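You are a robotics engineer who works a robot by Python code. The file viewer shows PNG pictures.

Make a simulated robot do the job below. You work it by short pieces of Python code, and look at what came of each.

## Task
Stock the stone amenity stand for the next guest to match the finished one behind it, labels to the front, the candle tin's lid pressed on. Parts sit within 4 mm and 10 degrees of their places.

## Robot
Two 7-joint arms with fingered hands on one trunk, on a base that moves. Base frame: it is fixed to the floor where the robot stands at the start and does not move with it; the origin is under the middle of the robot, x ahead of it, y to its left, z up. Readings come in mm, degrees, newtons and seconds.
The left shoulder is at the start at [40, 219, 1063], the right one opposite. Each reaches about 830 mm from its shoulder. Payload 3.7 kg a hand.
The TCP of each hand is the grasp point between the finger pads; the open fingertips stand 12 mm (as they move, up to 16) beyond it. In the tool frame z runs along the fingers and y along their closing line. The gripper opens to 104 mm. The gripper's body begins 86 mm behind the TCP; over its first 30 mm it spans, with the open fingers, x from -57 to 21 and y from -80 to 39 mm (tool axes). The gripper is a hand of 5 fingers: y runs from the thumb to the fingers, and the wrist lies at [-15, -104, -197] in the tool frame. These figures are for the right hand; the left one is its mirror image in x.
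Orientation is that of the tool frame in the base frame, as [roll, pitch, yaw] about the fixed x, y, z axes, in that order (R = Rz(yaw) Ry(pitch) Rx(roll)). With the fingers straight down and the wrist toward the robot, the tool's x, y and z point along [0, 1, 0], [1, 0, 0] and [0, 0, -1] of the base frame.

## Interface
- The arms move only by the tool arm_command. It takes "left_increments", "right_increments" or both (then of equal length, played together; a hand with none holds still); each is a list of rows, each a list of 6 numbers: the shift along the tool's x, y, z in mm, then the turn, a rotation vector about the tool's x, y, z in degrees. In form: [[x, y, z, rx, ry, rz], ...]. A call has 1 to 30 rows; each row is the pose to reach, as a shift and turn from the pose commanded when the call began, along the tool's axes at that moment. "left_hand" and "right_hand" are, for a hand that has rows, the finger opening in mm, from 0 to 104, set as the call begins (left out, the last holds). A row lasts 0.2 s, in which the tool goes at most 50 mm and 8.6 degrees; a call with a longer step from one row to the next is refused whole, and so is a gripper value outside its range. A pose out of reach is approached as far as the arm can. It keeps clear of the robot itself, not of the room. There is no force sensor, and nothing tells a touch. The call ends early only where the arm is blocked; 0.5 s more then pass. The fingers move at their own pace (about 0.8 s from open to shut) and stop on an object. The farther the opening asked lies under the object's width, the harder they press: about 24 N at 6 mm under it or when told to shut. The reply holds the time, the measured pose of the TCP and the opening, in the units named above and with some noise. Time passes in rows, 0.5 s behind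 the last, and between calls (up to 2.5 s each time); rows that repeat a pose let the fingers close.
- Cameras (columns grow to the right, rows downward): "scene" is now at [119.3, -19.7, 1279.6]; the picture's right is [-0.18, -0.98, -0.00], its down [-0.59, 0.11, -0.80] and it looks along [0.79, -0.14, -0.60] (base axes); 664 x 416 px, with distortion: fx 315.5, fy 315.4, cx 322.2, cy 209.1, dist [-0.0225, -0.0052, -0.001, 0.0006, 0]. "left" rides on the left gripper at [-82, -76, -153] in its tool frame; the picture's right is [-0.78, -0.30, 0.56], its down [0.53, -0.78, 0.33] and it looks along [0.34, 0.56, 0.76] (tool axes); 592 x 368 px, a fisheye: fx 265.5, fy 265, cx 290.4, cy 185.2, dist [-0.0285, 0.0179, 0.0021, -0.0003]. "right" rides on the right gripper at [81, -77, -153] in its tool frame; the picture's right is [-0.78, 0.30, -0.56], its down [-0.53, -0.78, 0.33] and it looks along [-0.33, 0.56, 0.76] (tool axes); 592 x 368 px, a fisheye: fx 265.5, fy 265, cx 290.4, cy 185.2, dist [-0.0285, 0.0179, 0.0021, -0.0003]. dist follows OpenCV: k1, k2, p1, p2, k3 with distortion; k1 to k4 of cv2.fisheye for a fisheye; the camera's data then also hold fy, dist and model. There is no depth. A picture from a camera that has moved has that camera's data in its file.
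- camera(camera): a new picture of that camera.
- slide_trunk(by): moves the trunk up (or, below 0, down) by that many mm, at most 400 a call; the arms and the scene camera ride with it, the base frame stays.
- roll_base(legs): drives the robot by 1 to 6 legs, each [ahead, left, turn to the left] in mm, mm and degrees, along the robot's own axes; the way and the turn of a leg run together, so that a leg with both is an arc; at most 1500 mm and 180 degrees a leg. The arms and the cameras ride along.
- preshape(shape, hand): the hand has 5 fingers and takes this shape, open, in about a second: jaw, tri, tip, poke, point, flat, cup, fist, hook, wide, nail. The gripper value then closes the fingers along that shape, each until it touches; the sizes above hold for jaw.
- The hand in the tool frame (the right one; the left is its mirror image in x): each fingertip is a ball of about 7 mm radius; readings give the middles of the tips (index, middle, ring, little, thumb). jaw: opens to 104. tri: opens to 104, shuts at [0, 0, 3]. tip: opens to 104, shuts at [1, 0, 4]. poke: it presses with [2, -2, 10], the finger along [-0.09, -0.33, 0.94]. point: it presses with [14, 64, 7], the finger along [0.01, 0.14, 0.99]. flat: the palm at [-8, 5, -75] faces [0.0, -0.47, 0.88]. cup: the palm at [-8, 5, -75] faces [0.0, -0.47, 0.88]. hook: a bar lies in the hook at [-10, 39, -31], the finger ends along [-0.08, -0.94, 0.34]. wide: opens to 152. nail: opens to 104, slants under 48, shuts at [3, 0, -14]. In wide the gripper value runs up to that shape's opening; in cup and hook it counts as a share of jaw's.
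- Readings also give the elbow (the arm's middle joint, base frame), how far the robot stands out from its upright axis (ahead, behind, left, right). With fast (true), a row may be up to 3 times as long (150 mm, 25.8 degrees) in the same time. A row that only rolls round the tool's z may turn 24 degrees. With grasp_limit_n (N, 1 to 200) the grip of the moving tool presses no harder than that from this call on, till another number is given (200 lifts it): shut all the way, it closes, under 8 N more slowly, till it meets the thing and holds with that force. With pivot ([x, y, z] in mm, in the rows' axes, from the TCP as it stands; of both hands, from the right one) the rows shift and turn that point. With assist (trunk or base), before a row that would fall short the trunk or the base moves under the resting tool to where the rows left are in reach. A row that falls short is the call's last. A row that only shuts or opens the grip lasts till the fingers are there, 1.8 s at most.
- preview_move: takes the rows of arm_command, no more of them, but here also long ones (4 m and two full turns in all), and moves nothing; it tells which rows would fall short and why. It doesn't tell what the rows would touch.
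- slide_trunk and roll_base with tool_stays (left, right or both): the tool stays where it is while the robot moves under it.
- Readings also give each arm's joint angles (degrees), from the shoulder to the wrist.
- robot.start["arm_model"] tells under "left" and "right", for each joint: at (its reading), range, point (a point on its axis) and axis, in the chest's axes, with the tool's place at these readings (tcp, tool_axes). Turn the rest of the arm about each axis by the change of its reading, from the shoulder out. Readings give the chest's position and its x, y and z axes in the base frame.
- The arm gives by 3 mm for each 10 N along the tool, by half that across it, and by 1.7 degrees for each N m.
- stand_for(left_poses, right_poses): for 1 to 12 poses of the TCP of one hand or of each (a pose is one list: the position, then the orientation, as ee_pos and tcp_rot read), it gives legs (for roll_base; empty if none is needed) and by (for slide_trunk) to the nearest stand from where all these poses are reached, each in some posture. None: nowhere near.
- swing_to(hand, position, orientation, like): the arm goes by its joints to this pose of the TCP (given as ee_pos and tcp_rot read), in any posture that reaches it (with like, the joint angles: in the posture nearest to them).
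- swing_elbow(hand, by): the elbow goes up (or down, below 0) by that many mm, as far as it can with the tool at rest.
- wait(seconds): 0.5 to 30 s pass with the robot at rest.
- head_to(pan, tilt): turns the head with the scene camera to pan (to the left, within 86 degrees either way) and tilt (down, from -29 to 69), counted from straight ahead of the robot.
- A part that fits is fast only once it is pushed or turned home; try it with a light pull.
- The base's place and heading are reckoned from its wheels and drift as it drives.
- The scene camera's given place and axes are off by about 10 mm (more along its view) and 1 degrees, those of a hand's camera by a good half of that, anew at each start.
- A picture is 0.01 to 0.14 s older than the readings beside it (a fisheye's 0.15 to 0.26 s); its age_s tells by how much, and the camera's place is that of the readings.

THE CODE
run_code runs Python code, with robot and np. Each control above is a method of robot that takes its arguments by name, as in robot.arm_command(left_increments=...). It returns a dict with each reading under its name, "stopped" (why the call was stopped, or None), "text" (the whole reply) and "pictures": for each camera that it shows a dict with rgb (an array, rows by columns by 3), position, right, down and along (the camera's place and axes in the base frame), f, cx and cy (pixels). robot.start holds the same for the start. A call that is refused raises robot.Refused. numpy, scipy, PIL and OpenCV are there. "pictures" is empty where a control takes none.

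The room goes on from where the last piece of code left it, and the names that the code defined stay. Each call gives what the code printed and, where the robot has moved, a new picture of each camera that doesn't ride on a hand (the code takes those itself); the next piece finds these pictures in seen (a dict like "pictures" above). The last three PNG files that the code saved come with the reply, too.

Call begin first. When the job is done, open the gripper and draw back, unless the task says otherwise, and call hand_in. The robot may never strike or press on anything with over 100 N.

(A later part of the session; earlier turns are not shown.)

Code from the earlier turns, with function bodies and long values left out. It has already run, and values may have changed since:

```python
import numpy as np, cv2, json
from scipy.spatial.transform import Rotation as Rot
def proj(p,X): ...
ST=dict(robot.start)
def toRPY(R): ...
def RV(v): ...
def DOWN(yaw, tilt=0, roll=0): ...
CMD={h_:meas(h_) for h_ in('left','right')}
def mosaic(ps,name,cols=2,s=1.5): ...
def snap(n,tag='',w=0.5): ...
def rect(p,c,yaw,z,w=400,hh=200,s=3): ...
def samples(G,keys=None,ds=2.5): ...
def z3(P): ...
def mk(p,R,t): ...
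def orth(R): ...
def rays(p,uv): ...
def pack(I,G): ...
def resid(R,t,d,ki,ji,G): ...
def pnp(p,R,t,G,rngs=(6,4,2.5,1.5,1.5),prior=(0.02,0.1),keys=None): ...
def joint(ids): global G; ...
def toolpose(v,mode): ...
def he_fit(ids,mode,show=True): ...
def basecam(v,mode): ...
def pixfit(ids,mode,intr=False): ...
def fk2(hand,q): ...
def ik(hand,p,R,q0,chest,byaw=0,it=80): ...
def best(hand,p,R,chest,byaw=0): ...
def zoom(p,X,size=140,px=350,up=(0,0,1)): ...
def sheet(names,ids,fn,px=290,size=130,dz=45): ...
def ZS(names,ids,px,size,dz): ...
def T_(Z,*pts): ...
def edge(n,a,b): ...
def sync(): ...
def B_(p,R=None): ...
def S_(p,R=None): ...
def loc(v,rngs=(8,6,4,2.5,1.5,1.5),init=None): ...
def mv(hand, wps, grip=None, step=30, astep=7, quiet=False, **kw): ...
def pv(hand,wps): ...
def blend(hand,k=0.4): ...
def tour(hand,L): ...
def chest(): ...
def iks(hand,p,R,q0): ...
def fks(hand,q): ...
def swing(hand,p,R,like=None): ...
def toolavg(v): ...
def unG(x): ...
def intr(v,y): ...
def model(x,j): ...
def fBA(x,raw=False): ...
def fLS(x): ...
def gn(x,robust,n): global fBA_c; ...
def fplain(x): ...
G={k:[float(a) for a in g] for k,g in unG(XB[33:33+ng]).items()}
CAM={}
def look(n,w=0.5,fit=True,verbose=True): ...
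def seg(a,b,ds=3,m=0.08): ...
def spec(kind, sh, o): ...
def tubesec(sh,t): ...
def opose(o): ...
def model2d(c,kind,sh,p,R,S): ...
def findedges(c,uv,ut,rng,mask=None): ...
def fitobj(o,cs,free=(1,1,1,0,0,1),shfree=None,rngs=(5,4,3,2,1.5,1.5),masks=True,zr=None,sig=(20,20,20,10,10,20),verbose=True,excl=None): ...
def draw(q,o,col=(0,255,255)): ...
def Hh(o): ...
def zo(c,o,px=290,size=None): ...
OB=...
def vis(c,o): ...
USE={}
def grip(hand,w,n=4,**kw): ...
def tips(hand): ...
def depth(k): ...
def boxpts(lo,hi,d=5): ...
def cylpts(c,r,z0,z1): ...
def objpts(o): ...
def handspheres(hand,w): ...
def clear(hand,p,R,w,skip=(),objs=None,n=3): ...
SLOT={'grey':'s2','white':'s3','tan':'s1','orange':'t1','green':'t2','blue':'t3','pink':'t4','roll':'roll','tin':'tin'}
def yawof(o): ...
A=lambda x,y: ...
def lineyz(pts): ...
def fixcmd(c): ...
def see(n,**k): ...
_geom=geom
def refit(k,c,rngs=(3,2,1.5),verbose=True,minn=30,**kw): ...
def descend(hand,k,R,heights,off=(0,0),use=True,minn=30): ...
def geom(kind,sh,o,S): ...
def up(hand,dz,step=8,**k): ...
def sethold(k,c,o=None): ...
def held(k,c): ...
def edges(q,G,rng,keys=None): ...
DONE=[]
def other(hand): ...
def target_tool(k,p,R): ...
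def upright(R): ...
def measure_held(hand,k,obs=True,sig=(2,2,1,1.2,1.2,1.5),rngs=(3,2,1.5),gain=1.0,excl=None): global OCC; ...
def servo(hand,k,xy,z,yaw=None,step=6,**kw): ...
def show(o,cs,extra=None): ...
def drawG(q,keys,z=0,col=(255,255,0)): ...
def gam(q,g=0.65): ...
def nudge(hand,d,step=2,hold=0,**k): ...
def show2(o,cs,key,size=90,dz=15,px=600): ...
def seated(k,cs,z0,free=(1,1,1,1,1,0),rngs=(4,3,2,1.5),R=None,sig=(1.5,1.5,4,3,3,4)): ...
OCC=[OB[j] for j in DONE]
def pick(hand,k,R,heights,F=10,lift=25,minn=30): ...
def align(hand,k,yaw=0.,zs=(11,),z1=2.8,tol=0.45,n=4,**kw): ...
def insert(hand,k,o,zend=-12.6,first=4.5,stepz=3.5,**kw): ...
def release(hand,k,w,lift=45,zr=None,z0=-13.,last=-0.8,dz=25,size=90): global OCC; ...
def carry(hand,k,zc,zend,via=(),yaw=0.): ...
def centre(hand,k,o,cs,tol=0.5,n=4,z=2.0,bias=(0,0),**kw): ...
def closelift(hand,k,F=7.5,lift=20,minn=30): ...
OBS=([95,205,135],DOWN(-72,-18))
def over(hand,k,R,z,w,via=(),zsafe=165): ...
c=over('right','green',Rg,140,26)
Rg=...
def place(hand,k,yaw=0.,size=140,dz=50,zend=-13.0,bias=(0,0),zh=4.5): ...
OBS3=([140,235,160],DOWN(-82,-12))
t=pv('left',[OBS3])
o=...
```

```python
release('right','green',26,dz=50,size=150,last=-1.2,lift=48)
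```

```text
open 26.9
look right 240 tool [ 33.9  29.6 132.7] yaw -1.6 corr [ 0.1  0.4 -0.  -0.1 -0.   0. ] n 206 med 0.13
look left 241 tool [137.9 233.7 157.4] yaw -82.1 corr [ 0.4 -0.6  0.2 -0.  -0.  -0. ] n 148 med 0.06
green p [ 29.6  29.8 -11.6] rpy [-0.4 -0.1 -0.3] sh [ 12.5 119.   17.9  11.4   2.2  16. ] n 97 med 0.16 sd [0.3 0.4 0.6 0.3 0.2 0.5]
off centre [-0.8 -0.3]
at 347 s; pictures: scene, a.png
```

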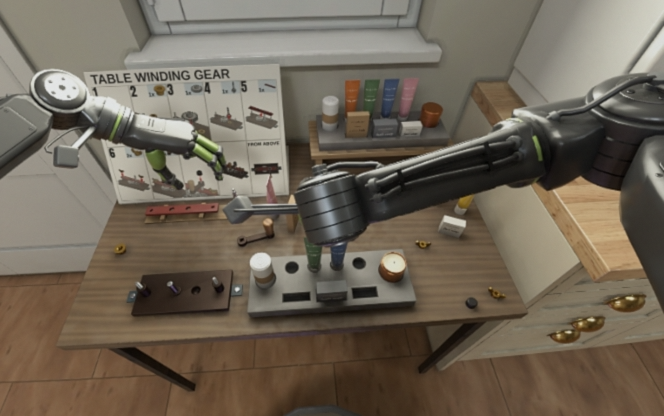

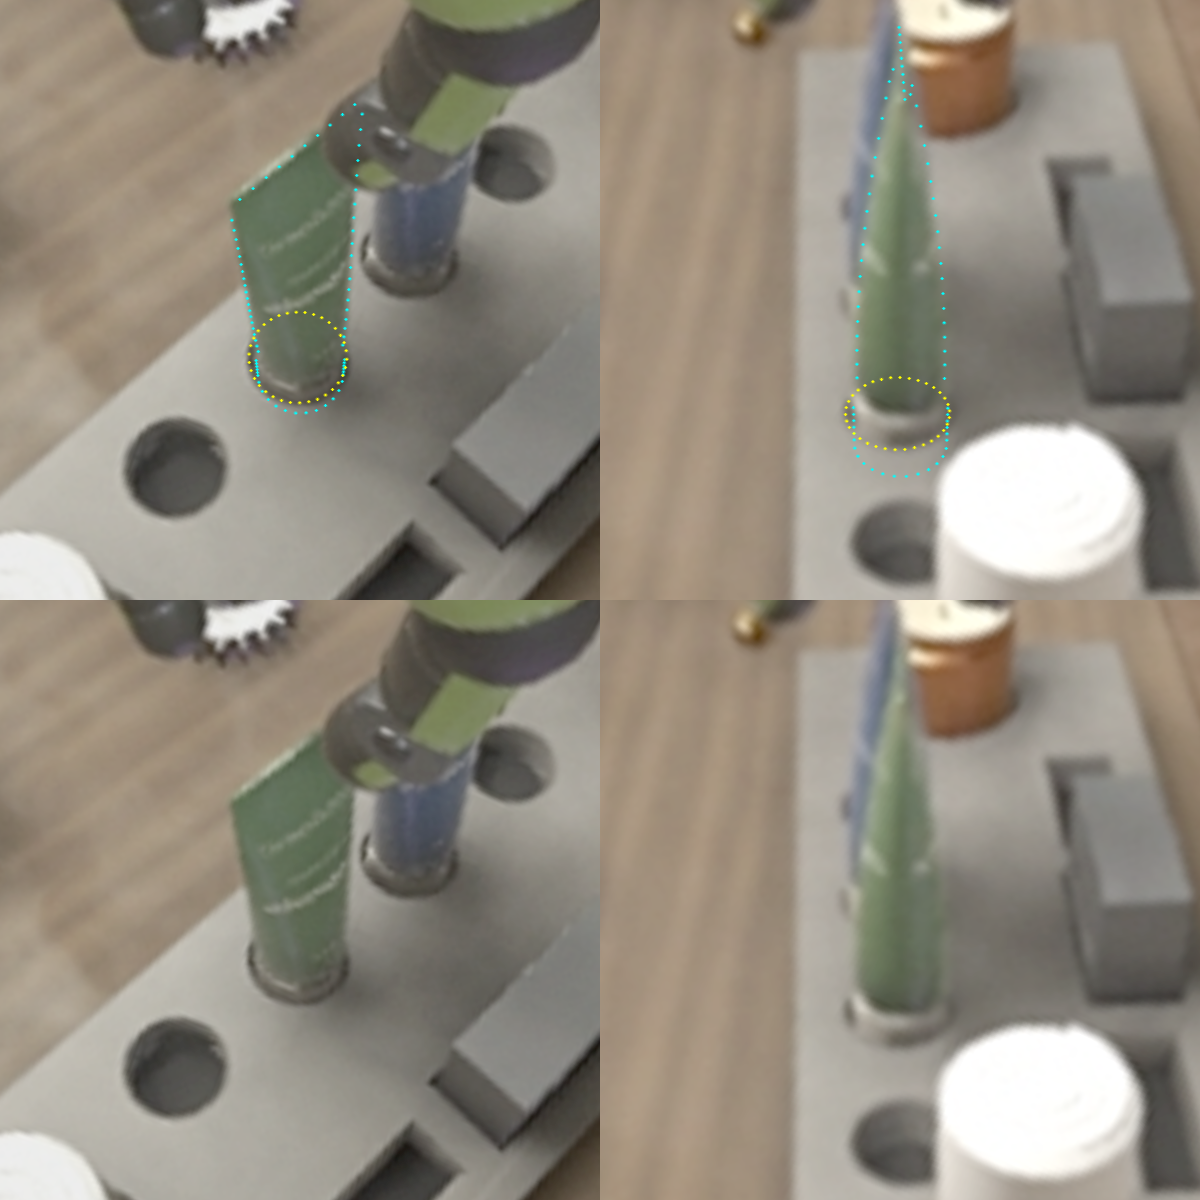

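```python
see('left',verbose=False); mv('left',[OBS],quiet=True); see('right',verbose=False)
o=OB['white']; Rw=DOWN(yawof(o)); print(clear('right',np.r_[o['p'][:2],5.5],Rw,31,['white'],n=4))
c=over('right','white',Rw,120,31,via=[(70,-150,-15)])
if c is not None:
    for k in('yellow','orange','lid'): refit(k,c)
    cs,ok=descend('right','white',Rw,[70,36]); b=look('left',w=0); s_=snap('scene',w=0)
    mosaic([cs[-1],gam(zo(cs[-1],OB['white'],368)),zoom(b,[140,-300,50],220,368),s_],'a.png',2,1.4)
```

```text
[('yellow', 12.0), ('orange', 32.0), ('counter', 72.0), ('cabinet', 73.0)]
right at [ 111.3 -286.1  118.6] err [ 0.5 -0.2 -1.4] [ 0.6 -0.   0.1] open 30.6 q [  89.   61. -107.  106.   45.  -63.   84.] el [-202. -444.  409.]
look right 244 tool [ 110.8 -285.1  119.1] yaw -22.7 corr [0. 0. 0. 0. 0. 0.] n 29 med -1.00
  refit white shift [ 0.5 -0.2  0. ] good 98 of 99
  refit yellow shift [0.1 0.4 0. ] good 50 of 74
  refit orange shift [-0.2  0.1  0. ] good 67 of 74
  refit lid shift [ 1.  -0.5  0. ] good 40 of 56
look right 245 tool [ 110.1 -285.    69.2] yaw -22.7 corr [0. 0. 0. 0. 0. 0.] n 20 med -1.00
  refit white shift [0.4 0.  0. ] good 90 of 99
  part - tool [  1.1  -0.8 -94.5]
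look right 246 tool [ 109.6 -285.6   32.9] yaw -22.7 corr [0. 0. 0. 0. 0. 0.] n 16 med -1.00
  refit white shift [-0.5 -0.5  0. ] good 89 of 99
  part - tool [  0.7  -0.8 -58.2]
look left 247 tool [ 98.4 206.9 136.7] yaw -71.8 corr [ 0.5 -1.1  0.6  0.  -0.  -0.1] n 131 med 0.10
at 357 s; pictures: scene, a.png
```

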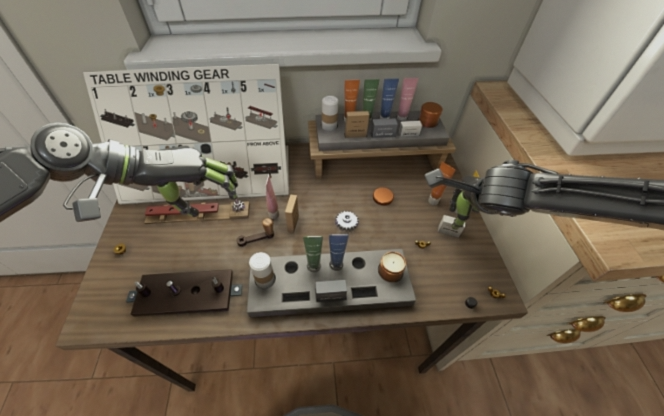

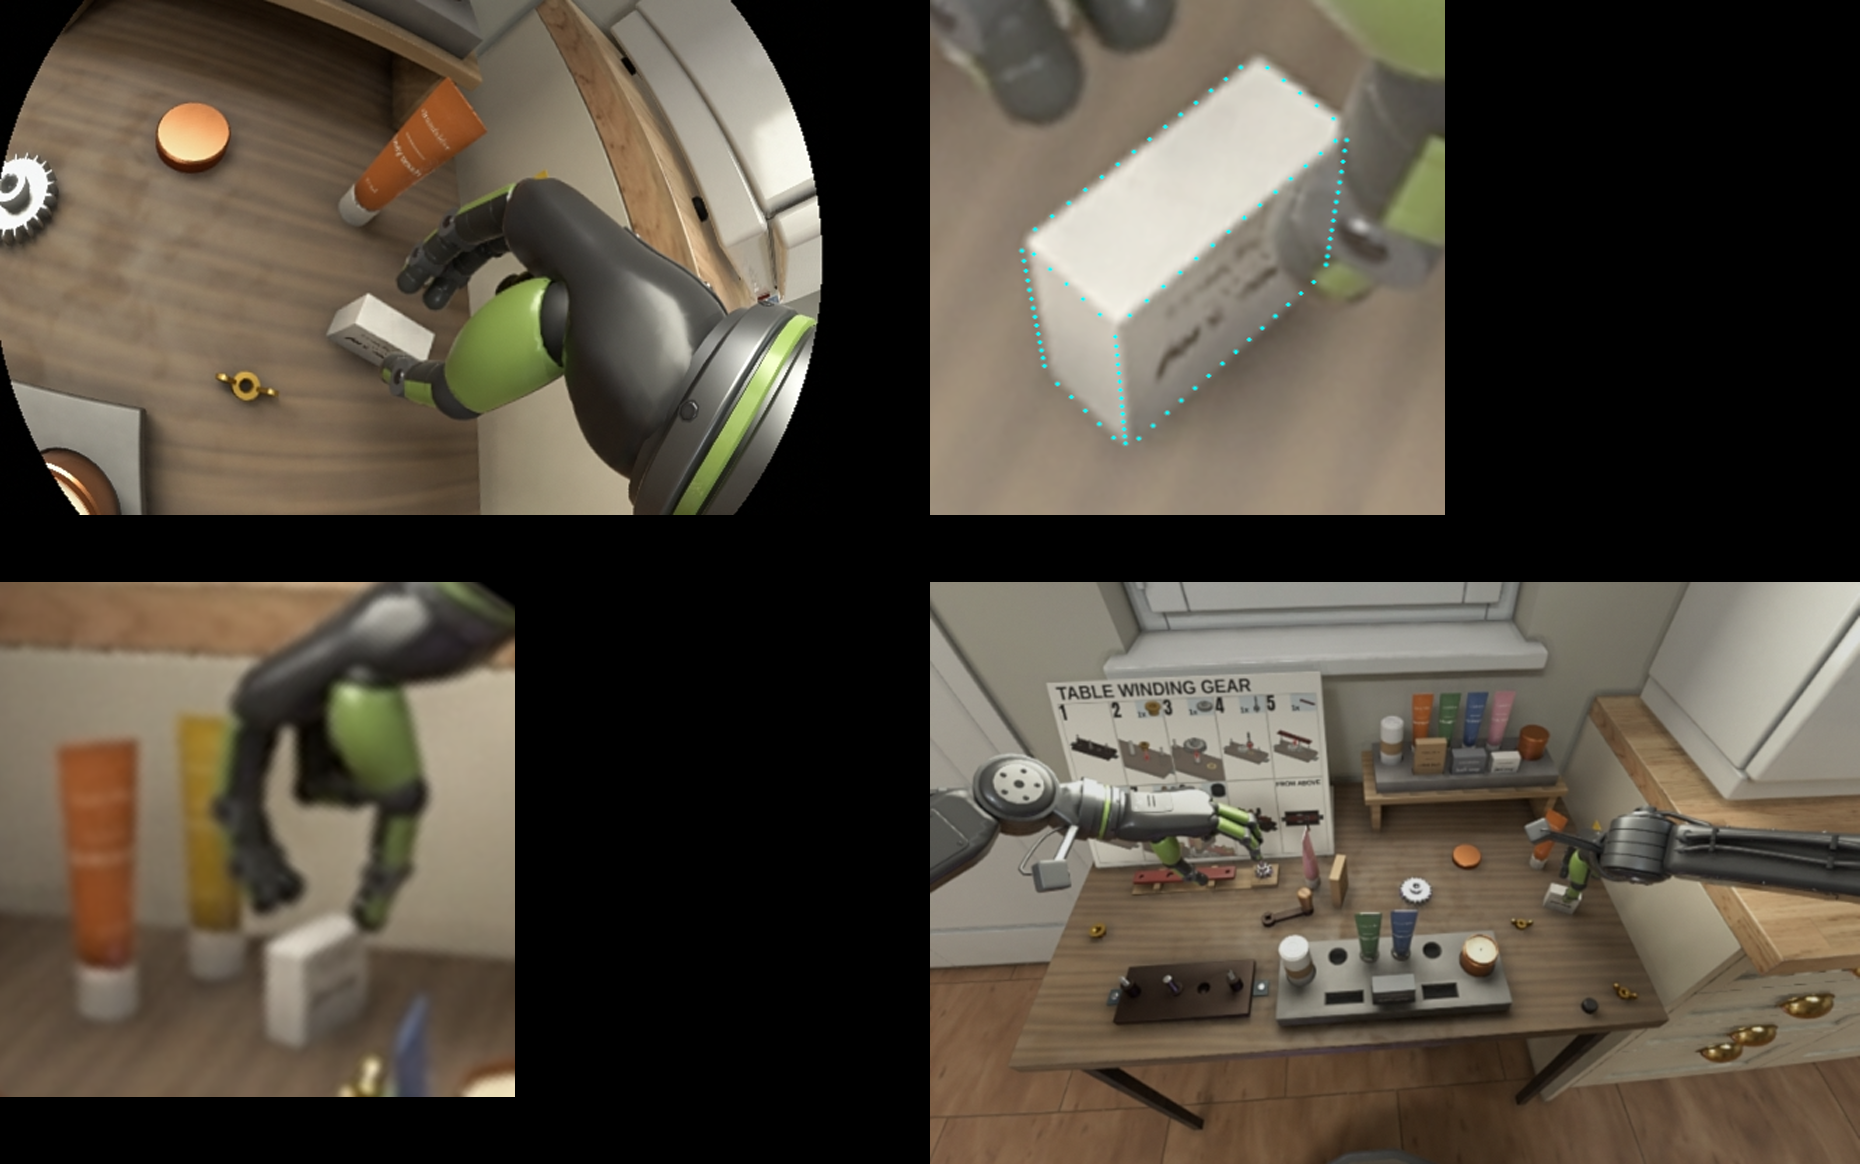

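```python
cs,ok=descend('right','white',Rw,[17,5.5])
if ok: closelift('right','white',F=10,lift=28)
```

```text
look right 249 tool [ 112.9 -285.8   18.6] yaw -23.2 corr [0. 0. 0. 0. 0. 0.] n 13 med -1.00
  refit white shift [0.8 0.3 0. ] good 83 of 99
  part - tool [ -1.3   0.2 -43.9]
look right 250 tool [ 110.4 -287.2    7.3] yaw -22.7 corr [0. 0. 0. 0. 0. 0.] n 13 med -1.00
  refit white shift [ 0.7 -0.2  0. ] good 82 of 99
  part - tool [  1.2   1.1 -32.6]
  refit white shift [ 0.7 -0.3  0. ] good 83 of 99
closed 14.6 [[9.3, 12.3, 3.9], [-9.2, 12.8, 3.6], [0.6, -16.8, 3.5]]
  white bottom [ 107.1 -285.4  -25.6] rpy [ -0.7   2.5 -19.2] | vs hold [-4.3  0.7 -0.2] sd [0.4 0.5 0.3 0.5 0.7 0.4] tool [ 110.3 -287.3    7.3] open 14.6
  white bottom [ 107.2 -284.7    1.1] rpy [  0.1   1.9 -19. ] | vs hold [ 0.6  0.1 -0.3] sd [0.1 0.2 0.3 0.4 0.2 0.2] tool [ 109.7 -286.7   34.2] open 14.6
at 365 s; pictures: scene, a.png
```

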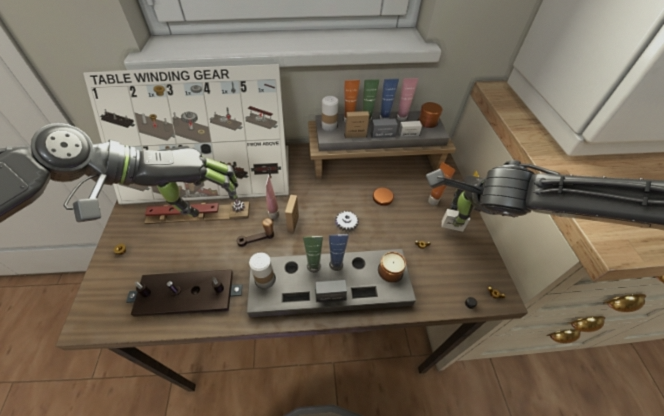

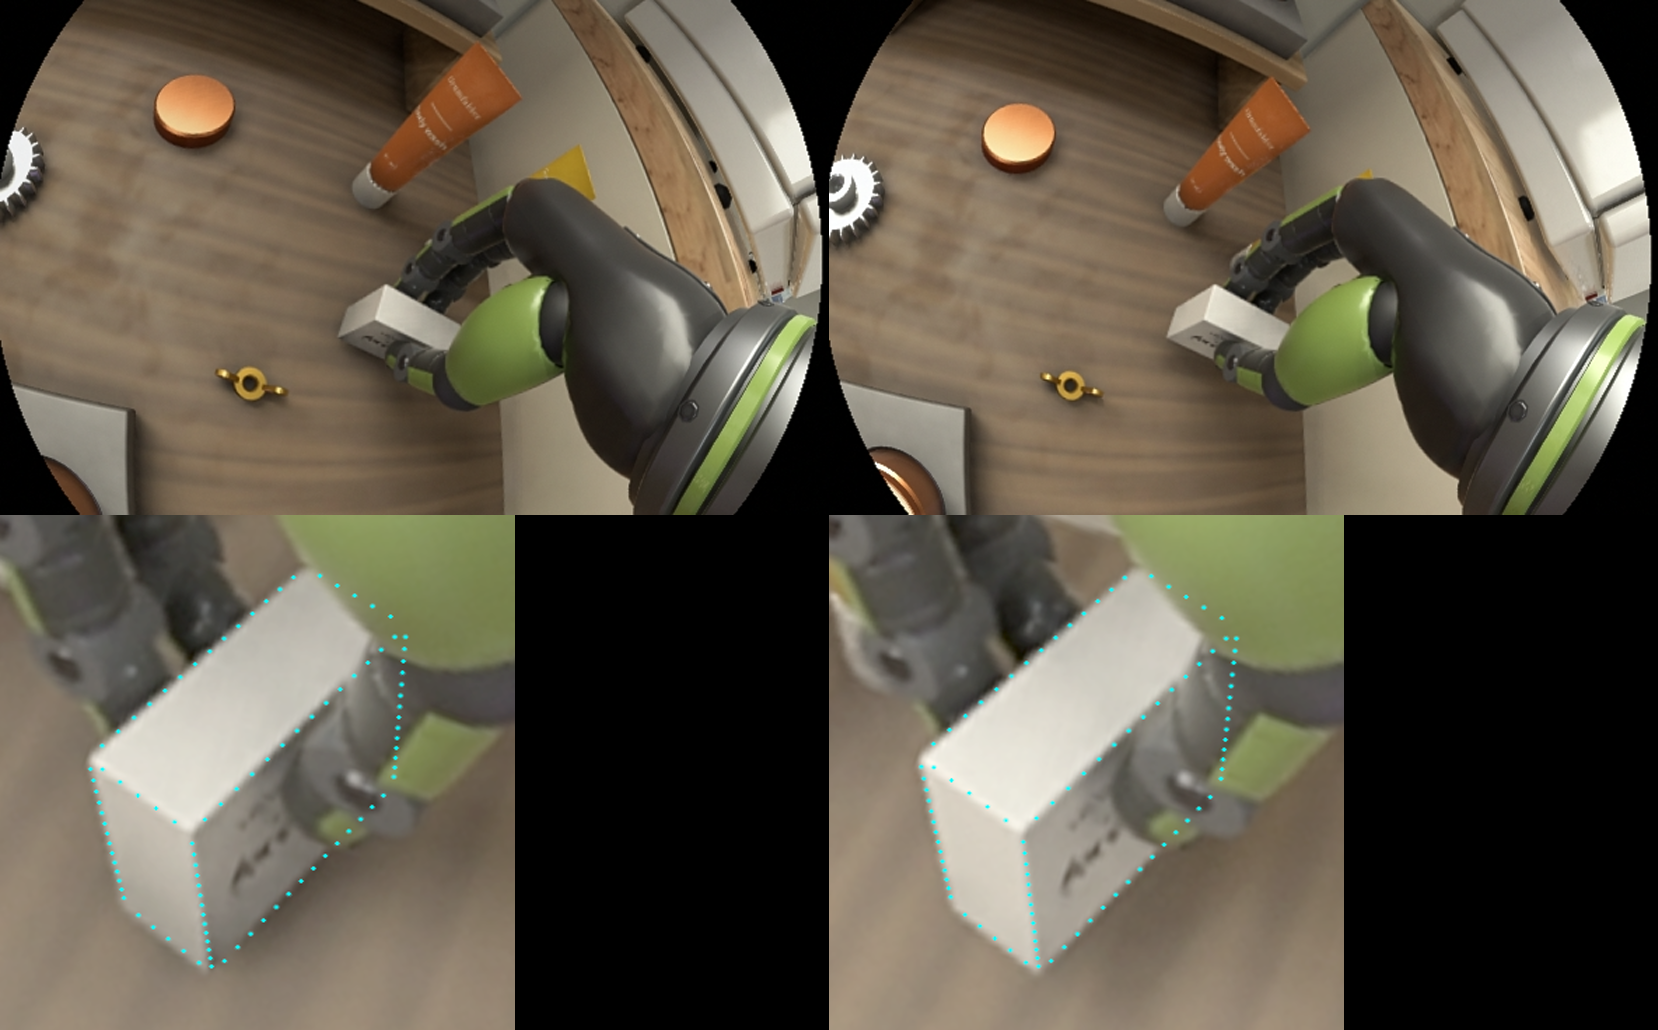

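```python
def occmask(c,o,skip=()):
    H,W=c['rgb'].shape[:2]; m=np.zeros((H,W),np.uint8); d0=np.linalg.norm((o['p']-c['position'])[:2])
    for j in DONE:
        ob=OB[j]
        if j in skip or j==o.get('n') or np.linalg.norm((ob['p']-c['position'])[:2])>d0: continue
        P=objpts(ob); u=proj(c,P[P[:,2]>-1]); cv2.fillConvexPoly(m,cv2.convexHull(u.astype(np.float32)).astype(np.int32),1)
    return cv2.dilate(m,np.ones((5,5)))
def measure_held(hand,k,obs=True,sig=(2,2,1,1.2,1.2,1.5),rngs=(3,2,1.5),gain=1.0,excl=None):
    global OCC
    p,R=S_(*CMD[hand]); OCC=[OB[j] for j in DONE]+[held(k,{'tool':(p,R)})]
    a=see(hand,verbose=False); cs=[a]
    if obs: cs.append(look(other(hand),w=0,verbose=False))
    o=held(k,a)
    for c_ in cs: c_['mask']=occmask(c_,o,skip=('tin',) if k=='lid' else ())
    o2=fitobj(o,cs,(1,1,1,1,1,o['kind']!='cyl'),rngs=rngs,sig=sig,verbose=False,excl=excl,zr=(0.5,1e4) if (o['p'][2]<0 and abs(o['p'][0])<60 and abs(o['p'][1])<160) else None)
    d=o2['p']-o['p']; o3=dict(o2,p=o['p']+gain*d,R=RV(gain*Rot.from_matrix(o2['R']@o['R'].T).as_rotvec(degrees=True))@o['R']); sethold(k,a,o3)
    print(' ',k,'bottom',o2['p'],'rpy',toRPY(o2['R']),'| vs hold',d,'sd',o2['sd'].round(1),'tool',a['tool'][0],'open',ST[hand+'_opening'])
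    OCC=[OB[j] for j in DONE]
    return o3,cs
print(clear('right',*target_tool('white',[G['s3'][0],G['s3'][1],-14],np.eye(3)),31,['white'],n=4))
if carry('right','white',62,42,via=[(40,-225,-10),(-38,-140,0)]):
    o,cs=measure_held('right','white',rngs=(5,4,3,2,1.5),sig=(3,3,1,2,2,3)); o,cs=servo('right','white',G['s3'],24,0.,gain=1); show2(o,cs,'s3',size=110,dz=10)
```

```text
[('stand', 8.0), ('tin', 17.0), ('blue', 25.0), ('grey', 26.0)]
right at [-31.1 -63.7  75.6] err [0.1 1.  0.5] [ 0.1 -0.   0.1] open 14.7 q [  77.   38. -110.  131.   24.  -87.  108.] el [-118. -355.  350.]
  white bottom [-32.  -63.3  41.8] rpy [-1.1 -0.6 -0.4] | vs hold [ 0.7 -1.4 -1. ] sd [0.2 0.2 0.2 0.3 0.2 0.2] tool [-30.9 -63.   76. ] open 14.7
  white bottom [-34.6 -64.6  24.9] rpy [-0.4  0.3  0.5] | vs hold [-0.5 -0.   0.5] sd [0.1 0.2 0.2 0.3 0.2 0.3] tool [-32.7 -64.9  58.5] open 14.7
at 371 s; pictures: scene, a.png
```

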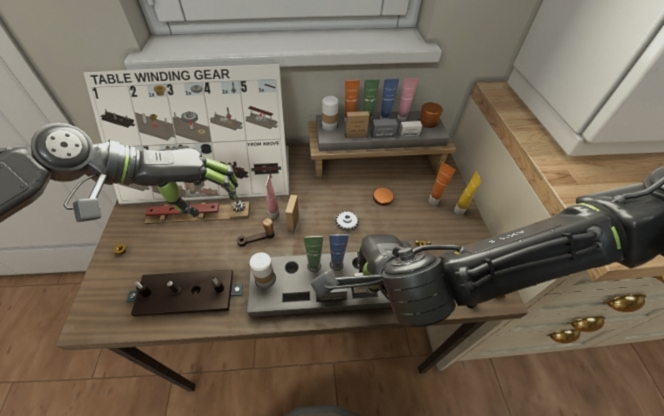

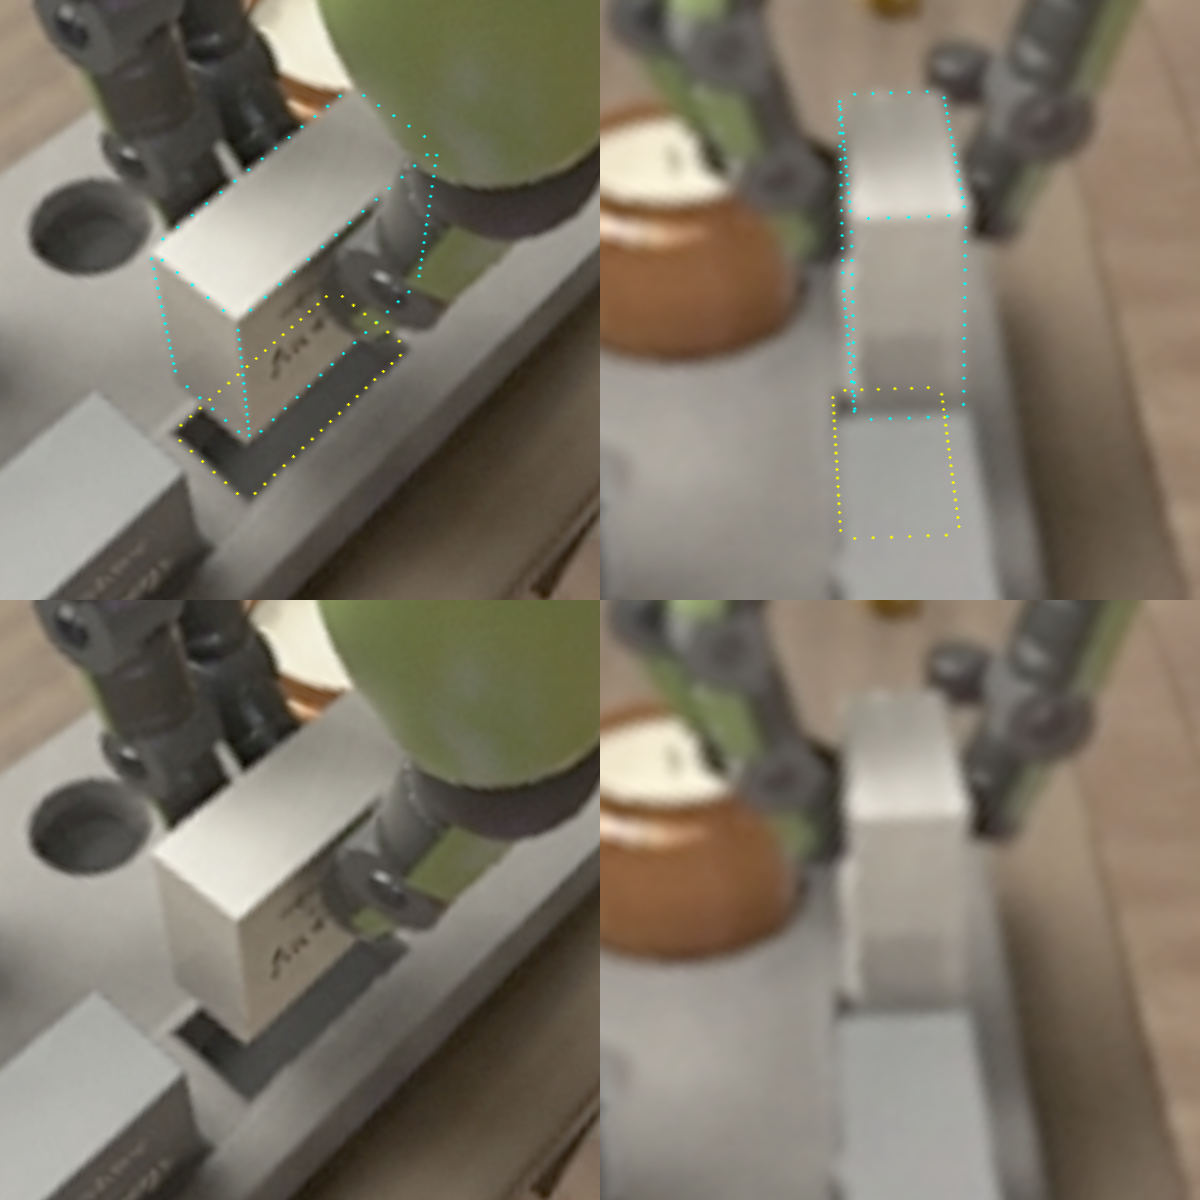

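```python
o,cs=place('right','white',size=100,dz=15,zend=-13.2,zh=4.0)
```

```text
white bottom [-34.4 -64.6  24.9] rpy [-0.4  0.1  0.2] | vs hold [ 0.1  0.1 -0. ] sd [0.1 0.2 0.2 0.3 0.2 0.3] tool [-32.6 -65.   58.6] open 14.7
  white bottom [-33.3 -65.5  12.5] rpy [ 0.   0.2 -0.5] | vs hold [-0.2  0.   0.2] sd [0.1 0.3 0.2 0.3 0.2 0.3] tool [-31.3 -66.2  46.1] open 14.7
  white bottom [-33.7 -62.4   6. ] rpy [ 0.2 -0.2 -0.2] | vs hold [-0.1  0.5  0.1] sd [0.2 0.2 0.2 0.3 0.2 0.3] tool [-31.8 -63.4  39.4] open 14.7
  white bottom [-32.6 -63.4   4.4] rpy [ 0.5 -0.3 -1.1] | vs hold [ 0.4  0.5 -0.4] sd [0.1 0.2 0.2 0.3 0.2 0.3] tool [-31.1 -64.9  38.2] open 14.2
  white bottom [-32.6 -63.4   4.3] rpy [ 0.5 -0.3 -1.2] | vs hold [-0. -0. -0.] sd [0.2 0.2 0.2 0.3 0.2 0.3] tool [-31.1 -64.9  38.2] open 14.2
  white bottom [-33.9 -62.7   4.4] rpy [ 0.3 -0.3 -0.5] | vs hold [-0.1 -0.2  0.1] sd [0.2 0.1 0.2 0.2 0.2 0.3] tool [-32.4 -64.   38.2] open 14.2
  white bottom [-33.  -64.7   4.5] rpy [ 0.1 -0.3 -0.7] | vs hold [ 0.  -0.2  0. ] sd [0.2 0.2 0.2 0.3 0.2 0.3] tool [-31.5 -65.7  38.3] open 14.2
  white bottom [-33.1 -64.2   3.4] rpy [ 0.2 -0.3 -0.6] | vs hold [-0.   0.1  0.1] sd [0.2 0.2 0.2 0.3 0.2 0.3] tool [-31.5 -65.4  37.1] open 14.2
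lateral error [ 0.1 -0.4]
  white bottom [-33.3 -64.1  -1.1] rpy [-0.   0.3 -0.6] | vs hold [-0.5 -0.3  0.2] sd [0.3 0.2 0.2 0.3 0.5 0.3] tool [-31.3 -65.   32.4] open 14.2
  white bottom [-34.4 -64.2  -6.4] rpy [-0.1  0.9 -0.2] | vs hold [-0.6 -0.  -0.1] sd [0.4 0.3 0.2 0.4 0.5 0.3] tool [-32.  -65.1  27.1] open 14.2
  white bottom [-34.2 -64.   -9.1] rpy [-0.8  0.8 -0.3] | vs hold [-0.5 -0.4  0.3] sd [0.3 0.3 0.2 0.4 0.5 0.3] tool [-31.5 -64.6  24.1] open 14.2
  white bottom [-33.8 -64.4 -13.4] rpy [-0.5  1.3 -0.3] | vs hold [-0.  -0.3 -0.5] sd [0.4 0.3 0.3 0.4 0.6 0.4] tool [-31.3 -64.9  20.4] open 14.2
at 386 s; pictures: scene, a.png
```

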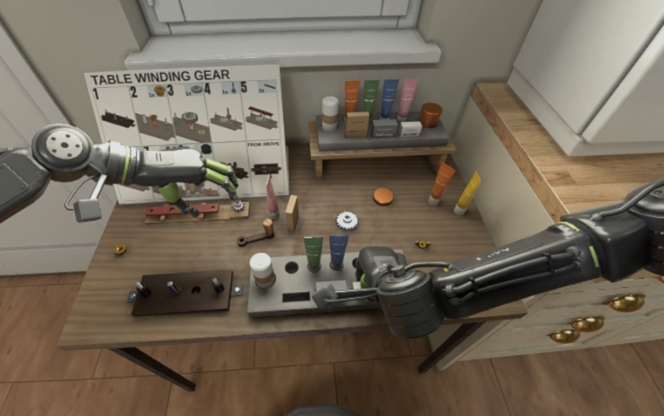

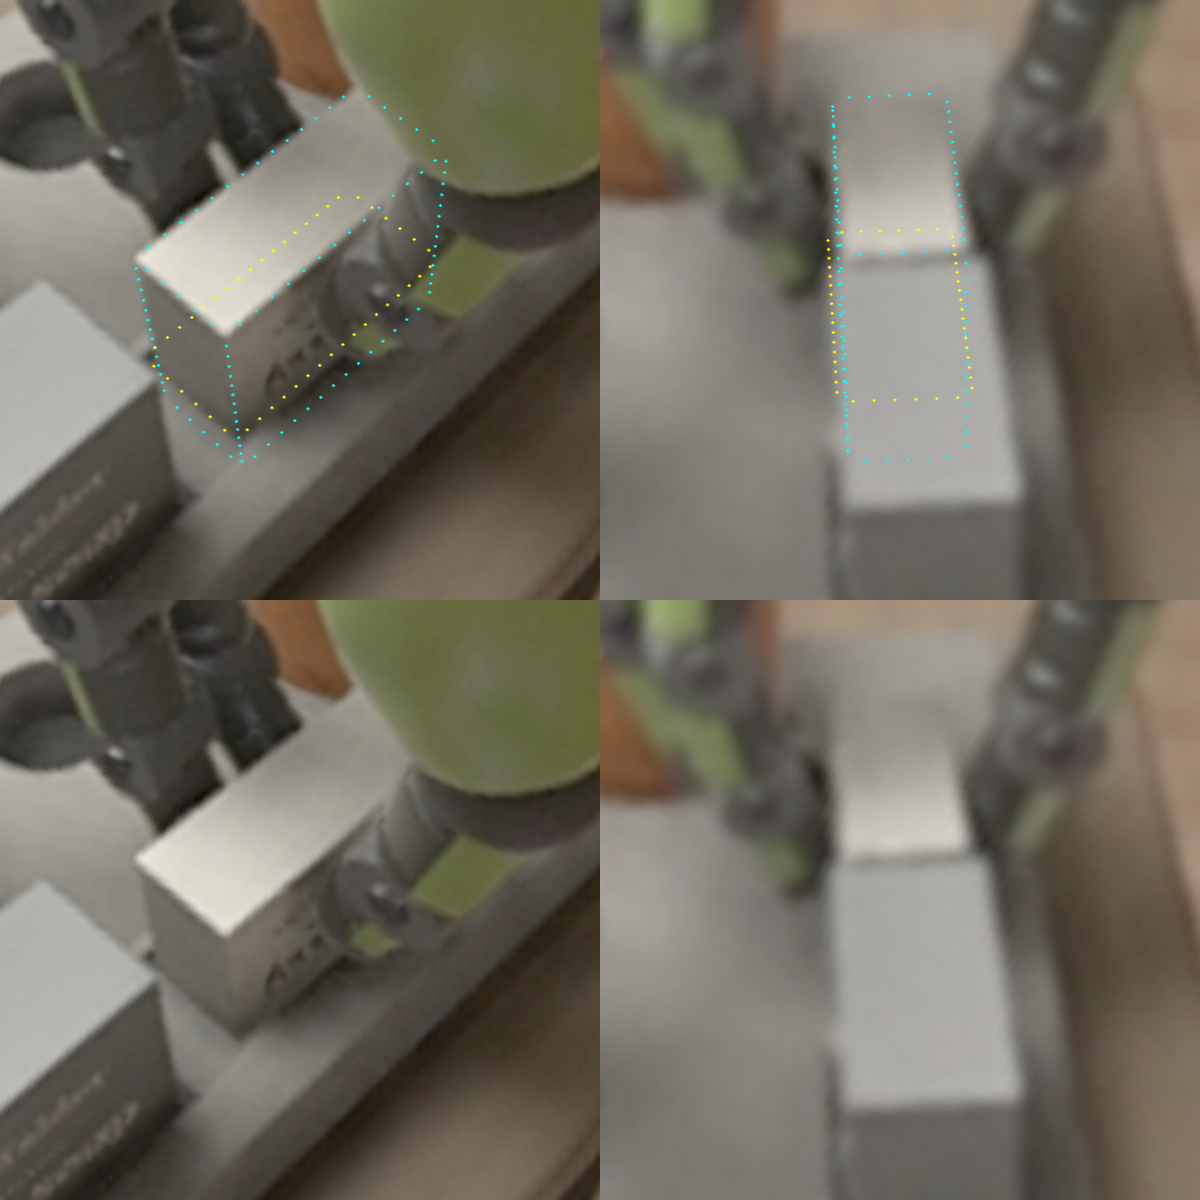

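```python
def release(hand,k,w,lift=45,z0=-13.8,last=-0.8,dz=25,size=90):
    global OCC
    if last: nudge(hand,[0,0,last])
    grip(hand,w,n=5); print('open',ST[hand+'_opening']); up(hand,lift,step=9,quiet=True)
    o=dict(OB[k],p=np.r_[G[SLOT[k]][:2],z0],R=np.eye(3)); OCC=[OB[j] for j in DONE]+[o]
    a=see(hand); b=look(other(hand),w=0); a['mask']=occmask(a,o); b['mask']=occmask(b,o)
    o=seated(k,[a,b],z0,free=(1,1,1,1,1,OB[k]['kind']!='cyl')); OB[k]=o
    if k not in DONE: DONE.append(k)
    OCC=[OB[j] for j in DONE]; print('off centre',o['p'][:2]-G[SLOT[k]][:2]); show2(o,[a,b],SLOT[k],dz=dz,size=size)
release('right','white',31,dz=15,size=100,last=-0.5)
```

```text
open 32.4
look right 282 tool [-30.  -62.9  65.8] yaw -3.1 corr [-0.4 -0.6  1.1  0.1 -0.1  0. ] n 181 med 0.16
look left 283 tool [ 98.2 207.4 136.6] yaw -71.8 corr [-0.3 -1.  -0.7  0.1  0.  -0.1] n 126 med 0.11
white p [-34.1 -64.4 -14.6] rpy [-0.4  1.8 -0.4] sh [ 9.6 23.4 40.8] n 92 med 0.13 sd [0.6 0.4 0.3 0.6 0.9 0.4]
off centre [-0.9 -0.6]
at 390 s; pictures: scene, a.png
```

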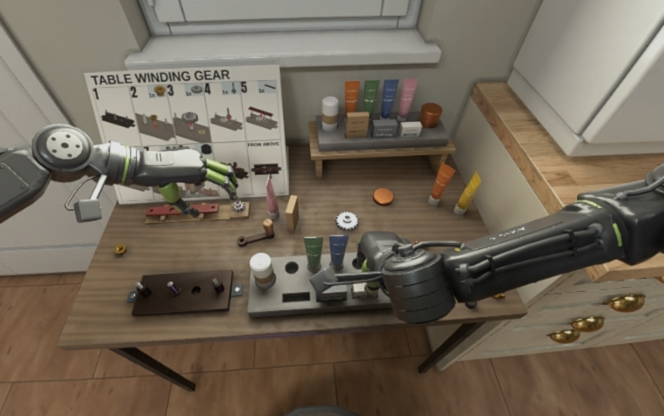

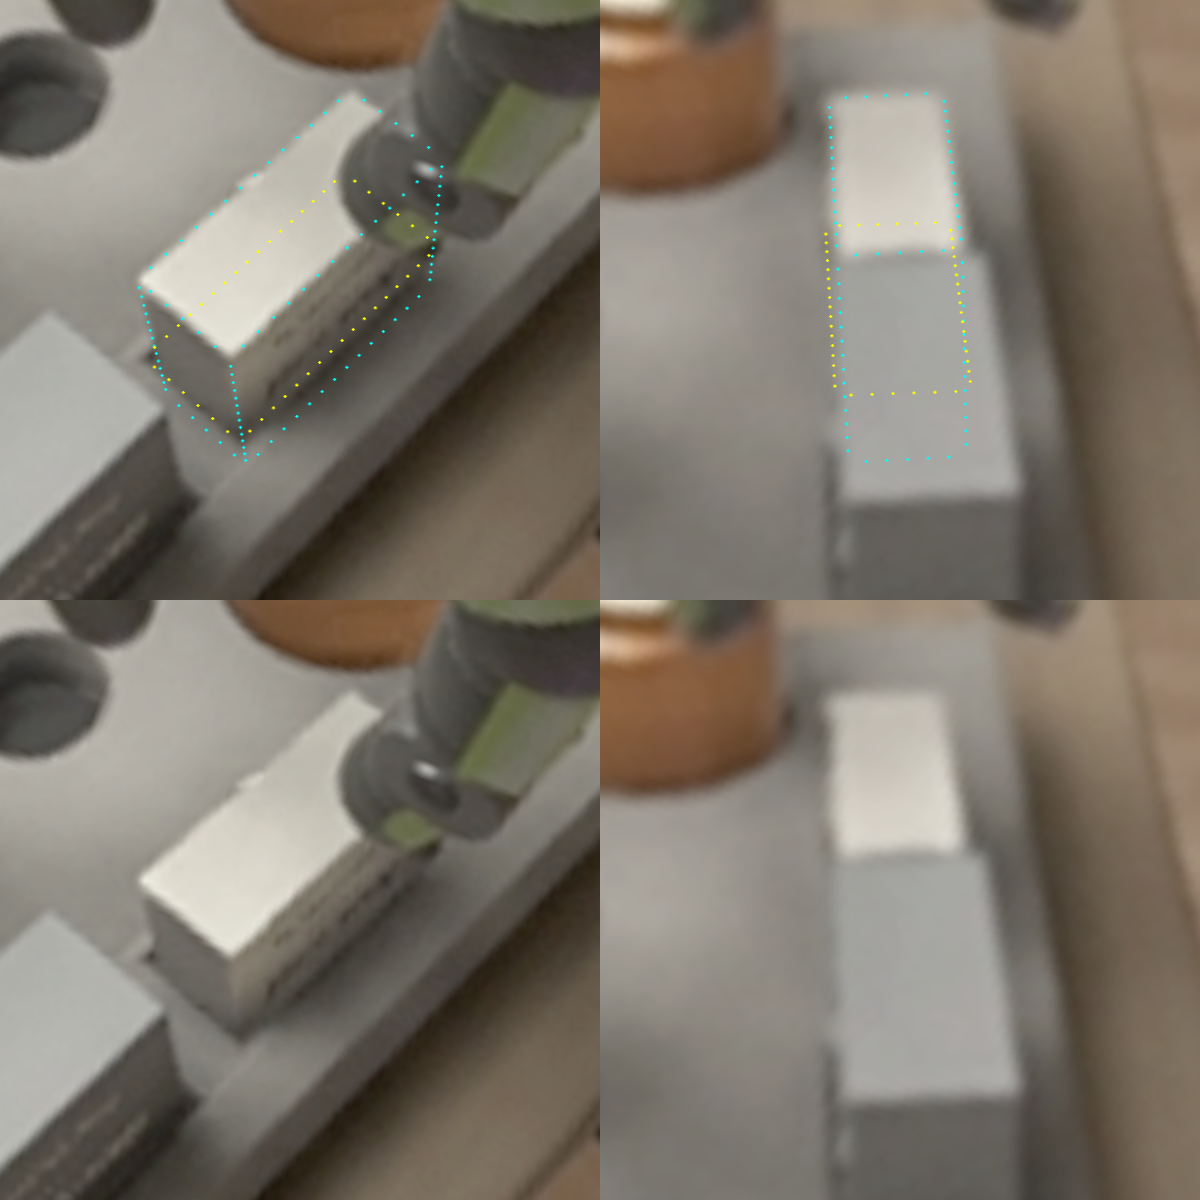

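```python
LV=[CAM[i] for i in(210,211,212,213,244,245,246,249,250,162,63,55,16,26,27,35,31,89,92) if i in CAM]
for c_ in LV: c_.pop('mask',None)
o=dict(OB['lid'],p=np.array([224.5,-153.5,-25.]),sh=np.array([25,7,24,10.]))
_g2=geom
def geom(kind,sh,o,S):
    P,T=_geom(kind,sh,o,S)
    if kind=='cyl' and len(sh)==4:
        m=S[0]=='top'; P[m,:2]*=sh[2]/sh[0]; a0=np.arctan2(o[1],o[0]); P[m,2]=sh[3]+(3.0 if sh[3]>30 else 0)*(np.cos(S[1][m,0]-a0)>0.05)
    return P,T
ol=fitobj(o,LV,(1,1,0,0,0,0),[1,0,1,1],rngs=(3,2,1.5,1.5))
mosaic([draw(gam(zoom(CAM[i],ol['p']+[0,0,5],75,440),.8),ol) for i in(213,250,246,162,35,89)]+[gam(zoom(CAM[i],[373,-281,112],90,440),.7) for i in(16,91,93,17,210,18)],'a.png',4,1)
```

```text
lid p [ 223.7 -153.7  -25. ] rpy [0. 0. 0.] sh [25.9  7.  24.  10.4] n 955 med 0.20 sd [0.1 0.  0.1 0.  0.1]
at 390 s; pictures: a.png
```

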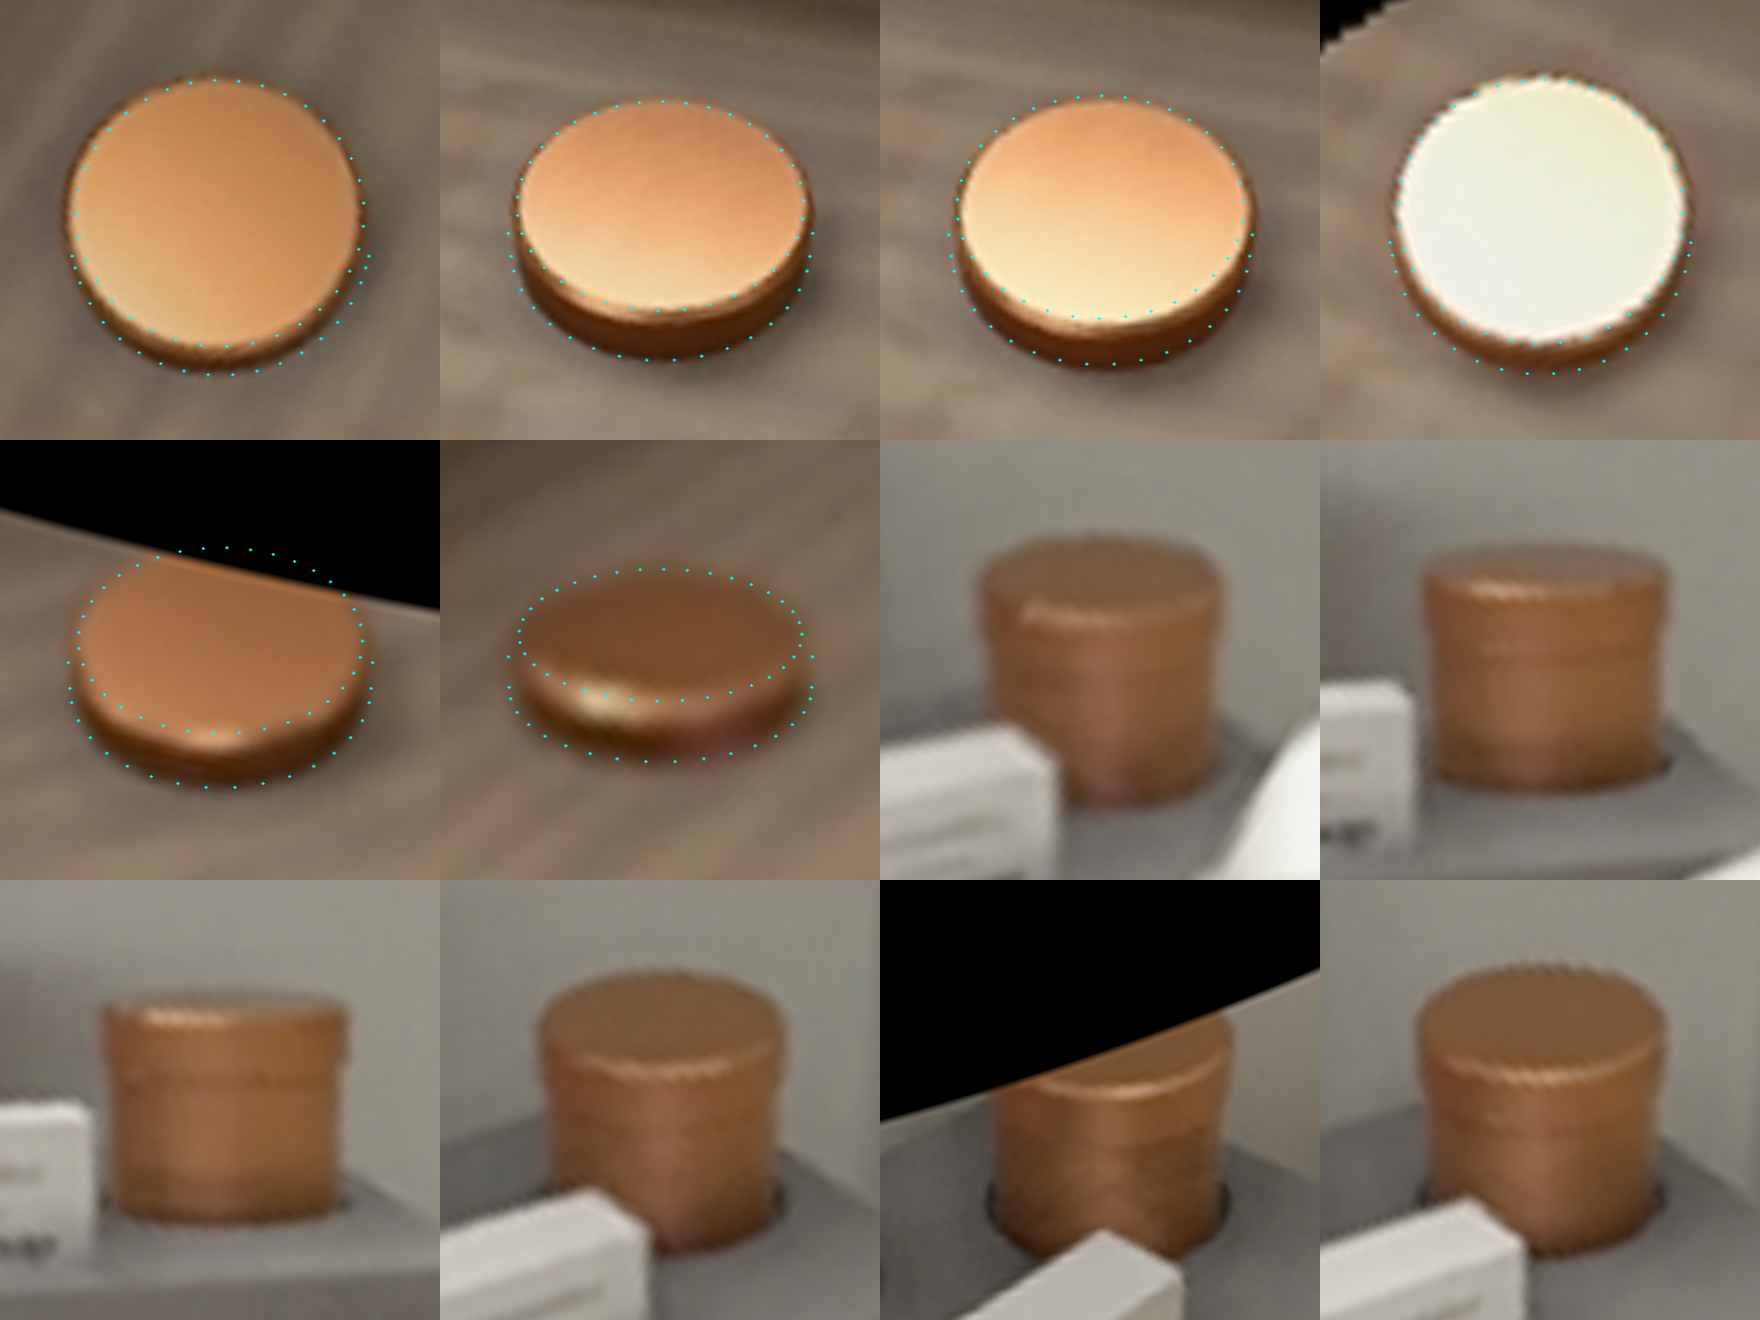

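```python
OB['lid']=dict(ol,sh=np.array([25.4,8,24.0,10.6])); Rl=DOWN(0)
print(clear('right',np.r_[ol['p'][:2],-14],Rl,62,['lid']))
see('right',verbose=False); c=over('right','lid',Rl,110,62,via=[(-20,-120,0),(100,-150,0)],zsafe=150)
if c is not None:
    cs,ok=descend('right','lid',Rl,[50,15,-2],minn=25); b=look('left',w=0)
    mosaic([cs[-1],gam(zo(cs[-1],OB['lid'],368)),gam(zoom(b,[224,-154,10],160,368))],'a.png',2,1.4)
```

```text
[('shelf', 18.0), ('refstand', 35.0), ('orange', 55.0)]
right at [ 225.5 -151.7  108.5] err [ 1.8  2.  -1.5] [-0.   0.2  0.2] open 61.0 q [  83.   35. -101.   77.   56.  -50.   58.] el [-102. -341.  386.]
look right 285 tool [ 225.4 -152.9  107.5] yaw 0.2 corr [0. 0. 0. 0. 0. 0.] n 7 med -1.00
  refit lid shift [0.5 0.6 0. ] good 49 of 56
look right 286 tool [ 222.  -156.    50.6] yaw 0.1 corr [0. 0. 0. 0. 0. 0.] n 0 med -1.00
  refit lid shift [ 1. -0.  0.] good 51 of 56
  part - tool [  2.7   2.3 -75.6]
look right 287 tool [ 224.8 -153.7   17.5] yaw 0.1 corr [0. 0. 0. 0. 0. 0.] n 0 med -1.00
  refit lid shift [-0.2 -0.2  0. ] good 48 of 56
  part - tool [ -1.2  -0.3 -42.5]
look right 288 tool [ 225.4 -152.3   -3.5] yaw 0.1 corr [0. 0. 0. 0. 0. 0.] n 0 med -1.00
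  refit lid shift [-0.2  0.5  0. ] good 49 of 56
  part - tool [ -1.9  -0.9 -21.5]
look left 289 tool [ 98.3 207.6 136.6] yaw -71.8 corr [-0.4 -1.  -0.6  0.1  0.  -0.2] n 131 med 0.09
at 400 s; pictures: scene, a.png
```

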